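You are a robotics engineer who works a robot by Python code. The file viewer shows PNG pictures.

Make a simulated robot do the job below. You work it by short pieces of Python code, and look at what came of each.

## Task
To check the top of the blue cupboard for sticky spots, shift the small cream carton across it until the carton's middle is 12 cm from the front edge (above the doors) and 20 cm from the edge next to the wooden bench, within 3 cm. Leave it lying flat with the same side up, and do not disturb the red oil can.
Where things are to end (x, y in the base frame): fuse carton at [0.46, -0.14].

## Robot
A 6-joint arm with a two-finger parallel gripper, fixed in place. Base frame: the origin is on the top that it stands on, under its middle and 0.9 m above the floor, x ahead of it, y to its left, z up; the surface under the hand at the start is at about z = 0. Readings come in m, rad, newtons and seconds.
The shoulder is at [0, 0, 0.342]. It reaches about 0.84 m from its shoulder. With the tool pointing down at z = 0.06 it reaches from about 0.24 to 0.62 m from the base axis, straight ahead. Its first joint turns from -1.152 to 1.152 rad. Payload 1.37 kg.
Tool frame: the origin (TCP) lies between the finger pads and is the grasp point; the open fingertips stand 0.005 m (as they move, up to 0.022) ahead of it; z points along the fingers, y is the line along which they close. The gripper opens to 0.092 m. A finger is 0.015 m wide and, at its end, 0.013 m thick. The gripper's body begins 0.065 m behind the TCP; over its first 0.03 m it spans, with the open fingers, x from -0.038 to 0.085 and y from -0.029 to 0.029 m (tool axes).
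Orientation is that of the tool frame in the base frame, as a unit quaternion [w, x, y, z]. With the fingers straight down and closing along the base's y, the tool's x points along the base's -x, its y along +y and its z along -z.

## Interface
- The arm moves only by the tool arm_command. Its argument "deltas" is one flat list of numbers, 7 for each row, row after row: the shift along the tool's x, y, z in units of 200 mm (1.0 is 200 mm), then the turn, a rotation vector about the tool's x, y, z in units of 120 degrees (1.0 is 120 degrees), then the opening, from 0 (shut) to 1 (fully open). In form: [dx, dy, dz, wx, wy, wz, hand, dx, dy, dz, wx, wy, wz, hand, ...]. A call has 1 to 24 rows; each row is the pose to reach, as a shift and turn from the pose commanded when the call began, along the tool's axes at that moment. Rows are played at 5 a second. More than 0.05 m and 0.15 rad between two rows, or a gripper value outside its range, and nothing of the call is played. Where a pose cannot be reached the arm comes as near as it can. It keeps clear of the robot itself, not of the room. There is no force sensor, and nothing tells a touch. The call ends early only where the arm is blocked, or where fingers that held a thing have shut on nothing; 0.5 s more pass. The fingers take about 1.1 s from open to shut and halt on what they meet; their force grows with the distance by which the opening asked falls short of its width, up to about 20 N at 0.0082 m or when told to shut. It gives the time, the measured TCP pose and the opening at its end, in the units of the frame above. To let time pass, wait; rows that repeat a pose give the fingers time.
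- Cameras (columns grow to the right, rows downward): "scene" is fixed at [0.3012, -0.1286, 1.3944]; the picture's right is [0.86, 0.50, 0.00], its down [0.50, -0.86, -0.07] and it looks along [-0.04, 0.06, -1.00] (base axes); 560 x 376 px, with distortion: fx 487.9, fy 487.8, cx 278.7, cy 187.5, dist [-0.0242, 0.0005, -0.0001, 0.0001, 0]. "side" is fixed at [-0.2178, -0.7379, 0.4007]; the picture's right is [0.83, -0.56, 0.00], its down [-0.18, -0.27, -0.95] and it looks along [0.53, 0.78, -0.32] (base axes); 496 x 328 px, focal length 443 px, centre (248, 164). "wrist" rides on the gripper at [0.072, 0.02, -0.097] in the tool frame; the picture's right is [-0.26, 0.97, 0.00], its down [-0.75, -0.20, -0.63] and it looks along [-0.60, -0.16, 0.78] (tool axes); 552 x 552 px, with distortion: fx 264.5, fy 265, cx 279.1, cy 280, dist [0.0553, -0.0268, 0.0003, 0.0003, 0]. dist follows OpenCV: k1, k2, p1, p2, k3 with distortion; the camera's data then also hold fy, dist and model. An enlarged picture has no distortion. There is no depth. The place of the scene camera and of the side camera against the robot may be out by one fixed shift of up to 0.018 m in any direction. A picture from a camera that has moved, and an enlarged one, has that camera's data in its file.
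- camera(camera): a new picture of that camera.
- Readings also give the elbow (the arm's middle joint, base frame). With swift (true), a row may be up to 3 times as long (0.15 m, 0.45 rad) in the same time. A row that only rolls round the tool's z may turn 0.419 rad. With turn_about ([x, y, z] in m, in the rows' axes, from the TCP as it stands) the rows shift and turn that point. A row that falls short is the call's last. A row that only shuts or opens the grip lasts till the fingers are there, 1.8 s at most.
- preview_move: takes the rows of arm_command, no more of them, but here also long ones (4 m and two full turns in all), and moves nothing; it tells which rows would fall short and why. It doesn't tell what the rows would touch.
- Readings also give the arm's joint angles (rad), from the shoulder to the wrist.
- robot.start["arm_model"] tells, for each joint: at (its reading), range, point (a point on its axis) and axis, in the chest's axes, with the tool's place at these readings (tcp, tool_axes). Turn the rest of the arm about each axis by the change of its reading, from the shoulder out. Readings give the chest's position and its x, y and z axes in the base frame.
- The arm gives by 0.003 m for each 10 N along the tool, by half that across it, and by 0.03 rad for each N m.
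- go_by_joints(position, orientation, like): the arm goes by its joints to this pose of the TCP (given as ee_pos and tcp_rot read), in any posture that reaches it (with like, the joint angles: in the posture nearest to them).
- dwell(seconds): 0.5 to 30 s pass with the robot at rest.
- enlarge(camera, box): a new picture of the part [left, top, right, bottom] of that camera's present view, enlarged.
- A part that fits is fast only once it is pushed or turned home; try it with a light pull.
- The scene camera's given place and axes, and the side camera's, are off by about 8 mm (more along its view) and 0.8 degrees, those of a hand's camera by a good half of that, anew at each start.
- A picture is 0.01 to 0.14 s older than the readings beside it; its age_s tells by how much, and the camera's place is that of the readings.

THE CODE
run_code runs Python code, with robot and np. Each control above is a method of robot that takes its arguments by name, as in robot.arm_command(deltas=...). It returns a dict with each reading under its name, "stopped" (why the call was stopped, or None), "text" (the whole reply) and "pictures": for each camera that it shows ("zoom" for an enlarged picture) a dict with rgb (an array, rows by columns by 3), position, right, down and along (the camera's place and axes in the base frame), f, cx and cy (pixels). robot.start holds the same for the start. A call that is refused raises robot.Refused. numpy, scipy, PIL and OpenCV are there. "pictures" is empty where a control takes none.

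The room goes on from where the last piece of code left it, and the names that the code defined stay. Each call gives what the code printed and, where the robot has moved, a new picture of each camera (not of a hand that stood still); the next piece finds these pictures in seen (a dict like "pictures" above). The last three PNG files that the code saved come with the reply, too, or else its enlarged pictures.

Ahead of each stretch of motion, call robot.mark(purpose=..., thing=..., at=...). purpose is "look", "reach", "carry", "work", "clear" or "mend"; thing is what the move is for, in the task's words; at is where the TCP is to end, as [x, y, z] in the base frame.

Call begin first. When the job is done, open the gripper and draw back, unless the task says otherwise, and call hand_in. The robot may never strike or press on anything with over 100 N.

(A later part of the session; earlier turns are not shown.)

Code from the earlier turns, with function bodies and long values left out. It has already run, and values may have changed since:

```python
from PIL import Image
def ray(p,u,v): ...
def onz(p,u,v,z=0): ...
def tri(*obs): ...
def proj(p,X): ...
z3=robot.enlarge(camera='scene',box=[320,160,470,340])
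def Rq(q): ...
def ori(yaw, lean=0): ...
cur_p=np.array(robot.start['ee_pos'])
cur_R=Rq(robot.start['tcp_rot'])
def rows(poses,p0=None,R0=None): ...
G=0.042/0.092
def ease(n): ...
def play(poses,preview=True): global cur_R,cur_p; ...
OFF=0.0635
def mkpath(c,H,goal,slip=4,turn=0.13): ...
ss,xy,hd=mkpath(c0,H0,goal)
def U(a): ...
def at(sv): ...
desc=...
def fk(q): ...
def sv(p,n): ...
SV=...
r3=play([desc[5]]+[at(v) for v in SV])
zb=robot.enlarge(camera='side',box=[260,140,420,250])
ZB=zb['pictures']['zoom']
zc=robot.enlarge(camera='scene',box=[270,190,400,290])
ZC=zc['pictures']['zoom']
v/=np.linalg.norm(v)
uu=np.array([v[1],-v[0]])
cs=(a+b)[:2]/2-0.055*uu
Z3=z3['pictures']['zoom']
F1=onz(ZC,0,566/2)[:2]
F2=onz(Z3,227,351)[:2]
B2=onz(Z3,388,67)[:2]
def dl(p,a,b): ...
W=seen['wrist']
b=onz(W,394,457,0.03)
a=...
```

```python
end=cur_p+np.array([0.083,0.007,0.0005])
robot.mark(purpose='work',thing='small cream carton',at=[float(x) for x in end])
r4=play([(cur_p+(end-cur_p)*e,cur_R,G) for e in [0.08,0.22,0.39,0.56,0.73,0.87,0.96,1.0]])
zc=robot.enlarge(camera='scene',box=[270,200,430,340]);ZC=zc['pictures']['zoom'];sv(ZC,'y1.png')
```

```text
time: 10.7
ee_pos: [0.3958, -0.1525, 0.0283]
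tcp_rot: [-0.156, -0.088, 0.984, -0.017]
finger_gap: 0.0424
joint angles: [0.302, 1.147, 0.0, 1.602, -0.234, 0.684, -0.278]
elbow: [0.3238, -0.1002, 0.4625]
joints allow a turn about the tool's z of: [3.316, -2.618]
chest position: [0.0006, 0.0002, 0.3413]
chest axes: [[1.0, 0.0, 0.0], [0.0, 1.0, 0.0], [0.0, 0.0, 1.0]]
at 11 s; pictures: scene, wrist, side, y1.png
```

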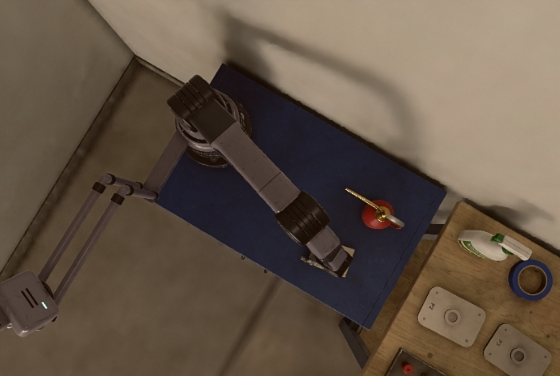

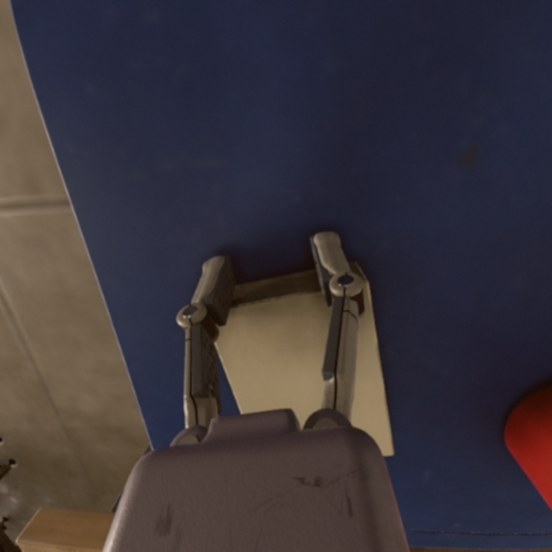

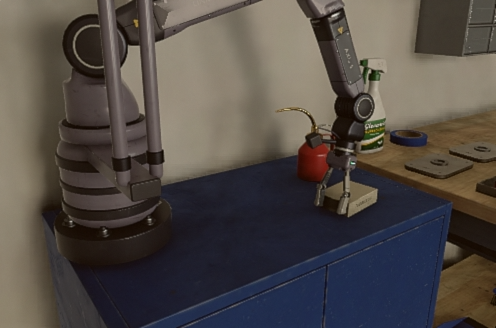

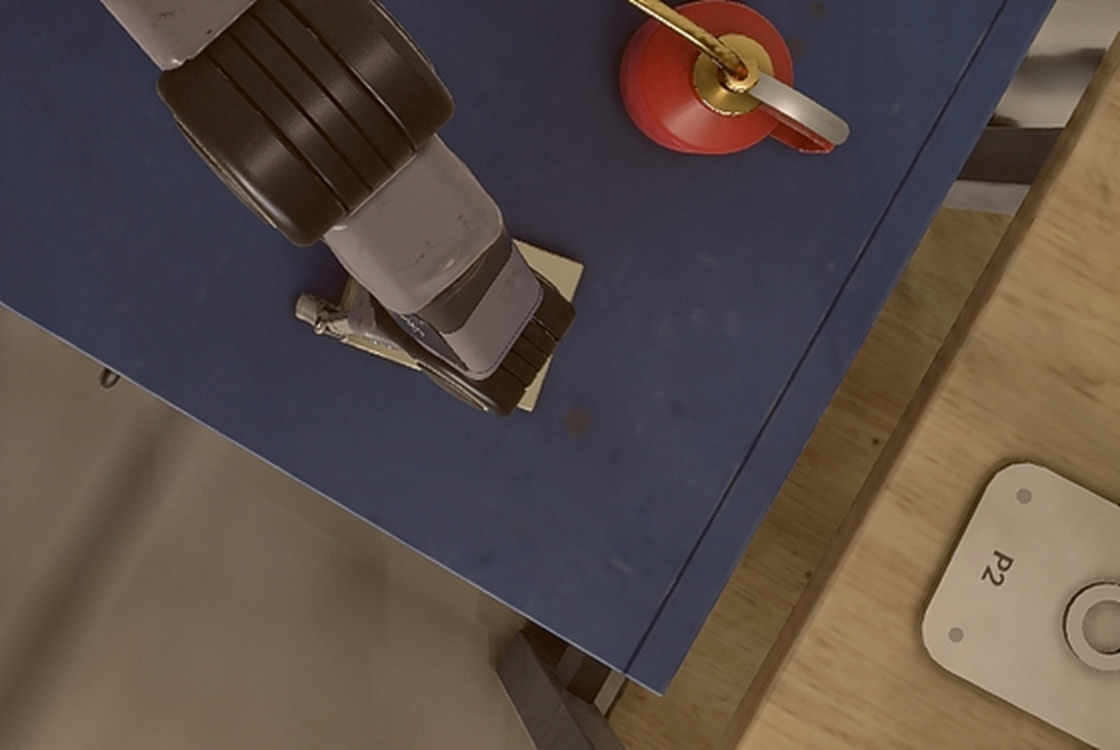

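```python
a=onz(ZC,584/2,265/2,0.03);b=onz(ZC,532/2,411/2,0.03)
v=(a-b)[:2];v/=np.linalg.norm(v);uu=np.array([v[1],-v[0]]);cs=(a+b)[:2]/2-0.055*uu
df,db=dl(cs,F1,F2),dl(cs,F2,B2);print(df,db,'from tcp',np.array(r4['ee_pos'][:2])+OFF*uu)
if abs(df-0.12)<0.01 and abs(db-0.2)<0.01:
    p0=cur_p.copy();H=hd[-1]
    back=[(p0+np.array([*(-d*U(H)),z]),ori(H,l),g) for d,z,l,g in [(0.008,0.001,18,G),(0.022,0.010,18,G),(0.038,0.030,16,0.6),(0.051,0.057,13,0.75),(0.061,0.085,10,0.9),(0.067,0.108,7,1),(0.070,0.120,6,1)]]
    robot.mark(purpose='clear',thing='small cream carton',at=[float(x) for x in back[-1][0]])
    r5=play(back)
    zc=robot.enlarge(camera='scene',box=[270,180,450,340]);ZC=zc['pictures']['zoom'];sv(ZC,'y1.png')
    zb=robot.enlarge(camera='side',box=[260,90,470,240]);ZB=zb['pictures']['zoom'];sv(ZB,'y0.png')
```

```text
0.12285967025896606 0.1989799114988329 from tcp [ 0.4583 -0.1415]
time: 12.6
ee_pos: [0.3264, -0.1654, 0.1484]
tcp_rot: [-0.052, -0.091, 0.994, -0.004]
finger_gap: 0.092
joint angles: [0.438, 0.707, 0.0, 2.082, -0.14, 0.443, -0.49]
elbow: [0.232, -0.109, 0.5942]
joints allow a turn about the tool's z of: [3.491, -2.443]
chest position: [0.0006, 0.0002, 0.3413]
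chest axes: [[1.0, 0.0, 0.0], [0.0, 1.0, 0.0], [0.0, 0.0, 1.0]]
at 13 s; pictures: scene, wrist, side, y1.png, y0.png
```

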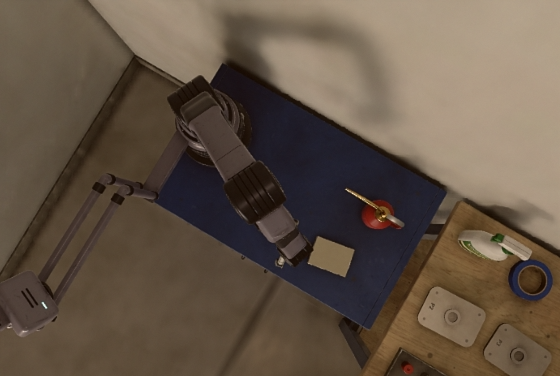

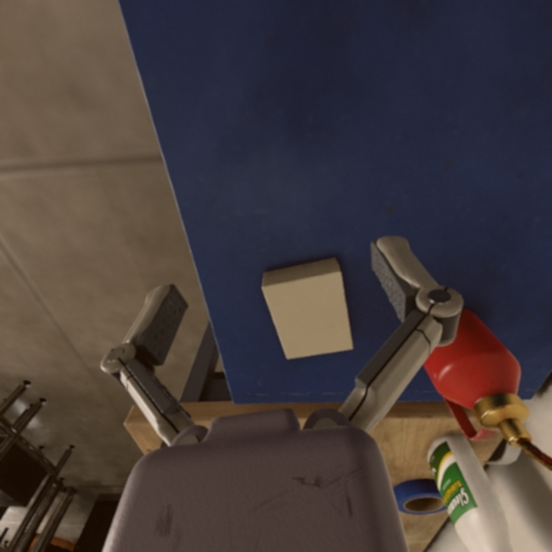

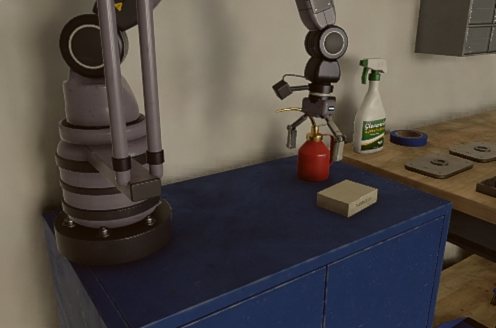

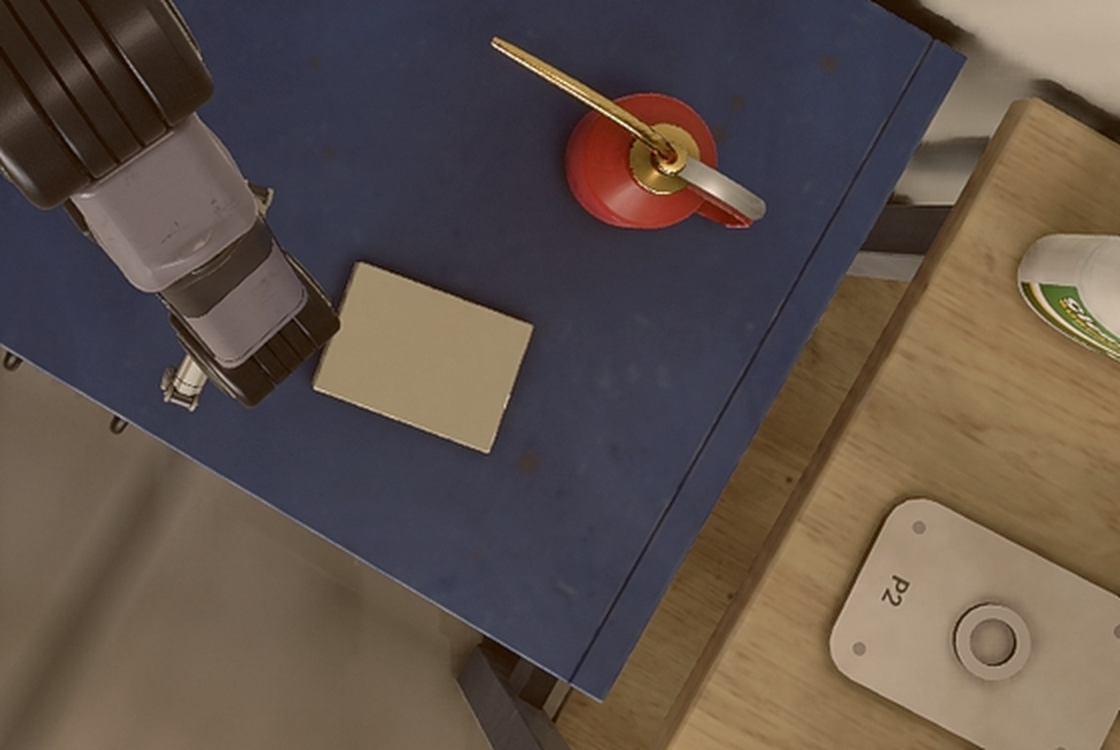

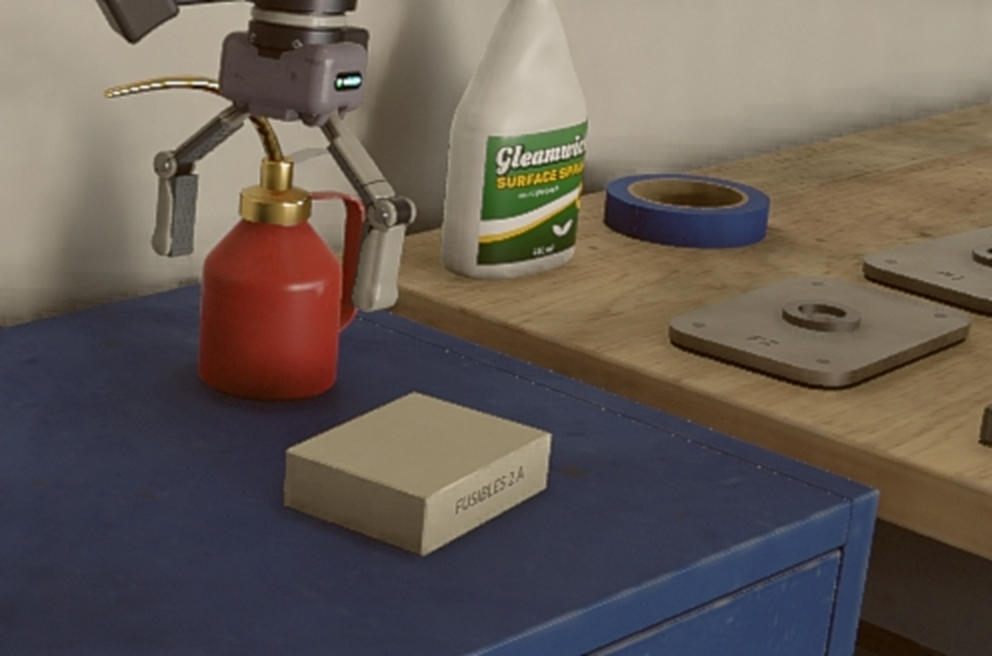

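```python
cs=np.mean([onz(ZC,u_/2,v_/2,0.03)[:2] for u_,v_ in [(359,262),(534,324),(489,453),(314,389)]],0)
print(dl(cs,F1,F2),dl(cs,F2,B2))
print('wrist',np.mean([onz(seen['wrist'],*a,0.03) for a in [(262,287),(341,271),(353,349),(286,359)]],0))
print('spout tip before/after',onz(Z3,178,61,0.17),onz(ZC,493/2,41/2,0.17))
```

```text
0.12291978383775538 0.19912856550001048
wrist [ 0.4593 -0.1437  0.03  ]
spout tip before/after [0.4068 0.0283 0.17  ] [0.4055 0.0293 0.17  ]
at 13 s; pictures: none, as the robot has not moved
```

Request:
hand_in()

```text
Handed in.
```

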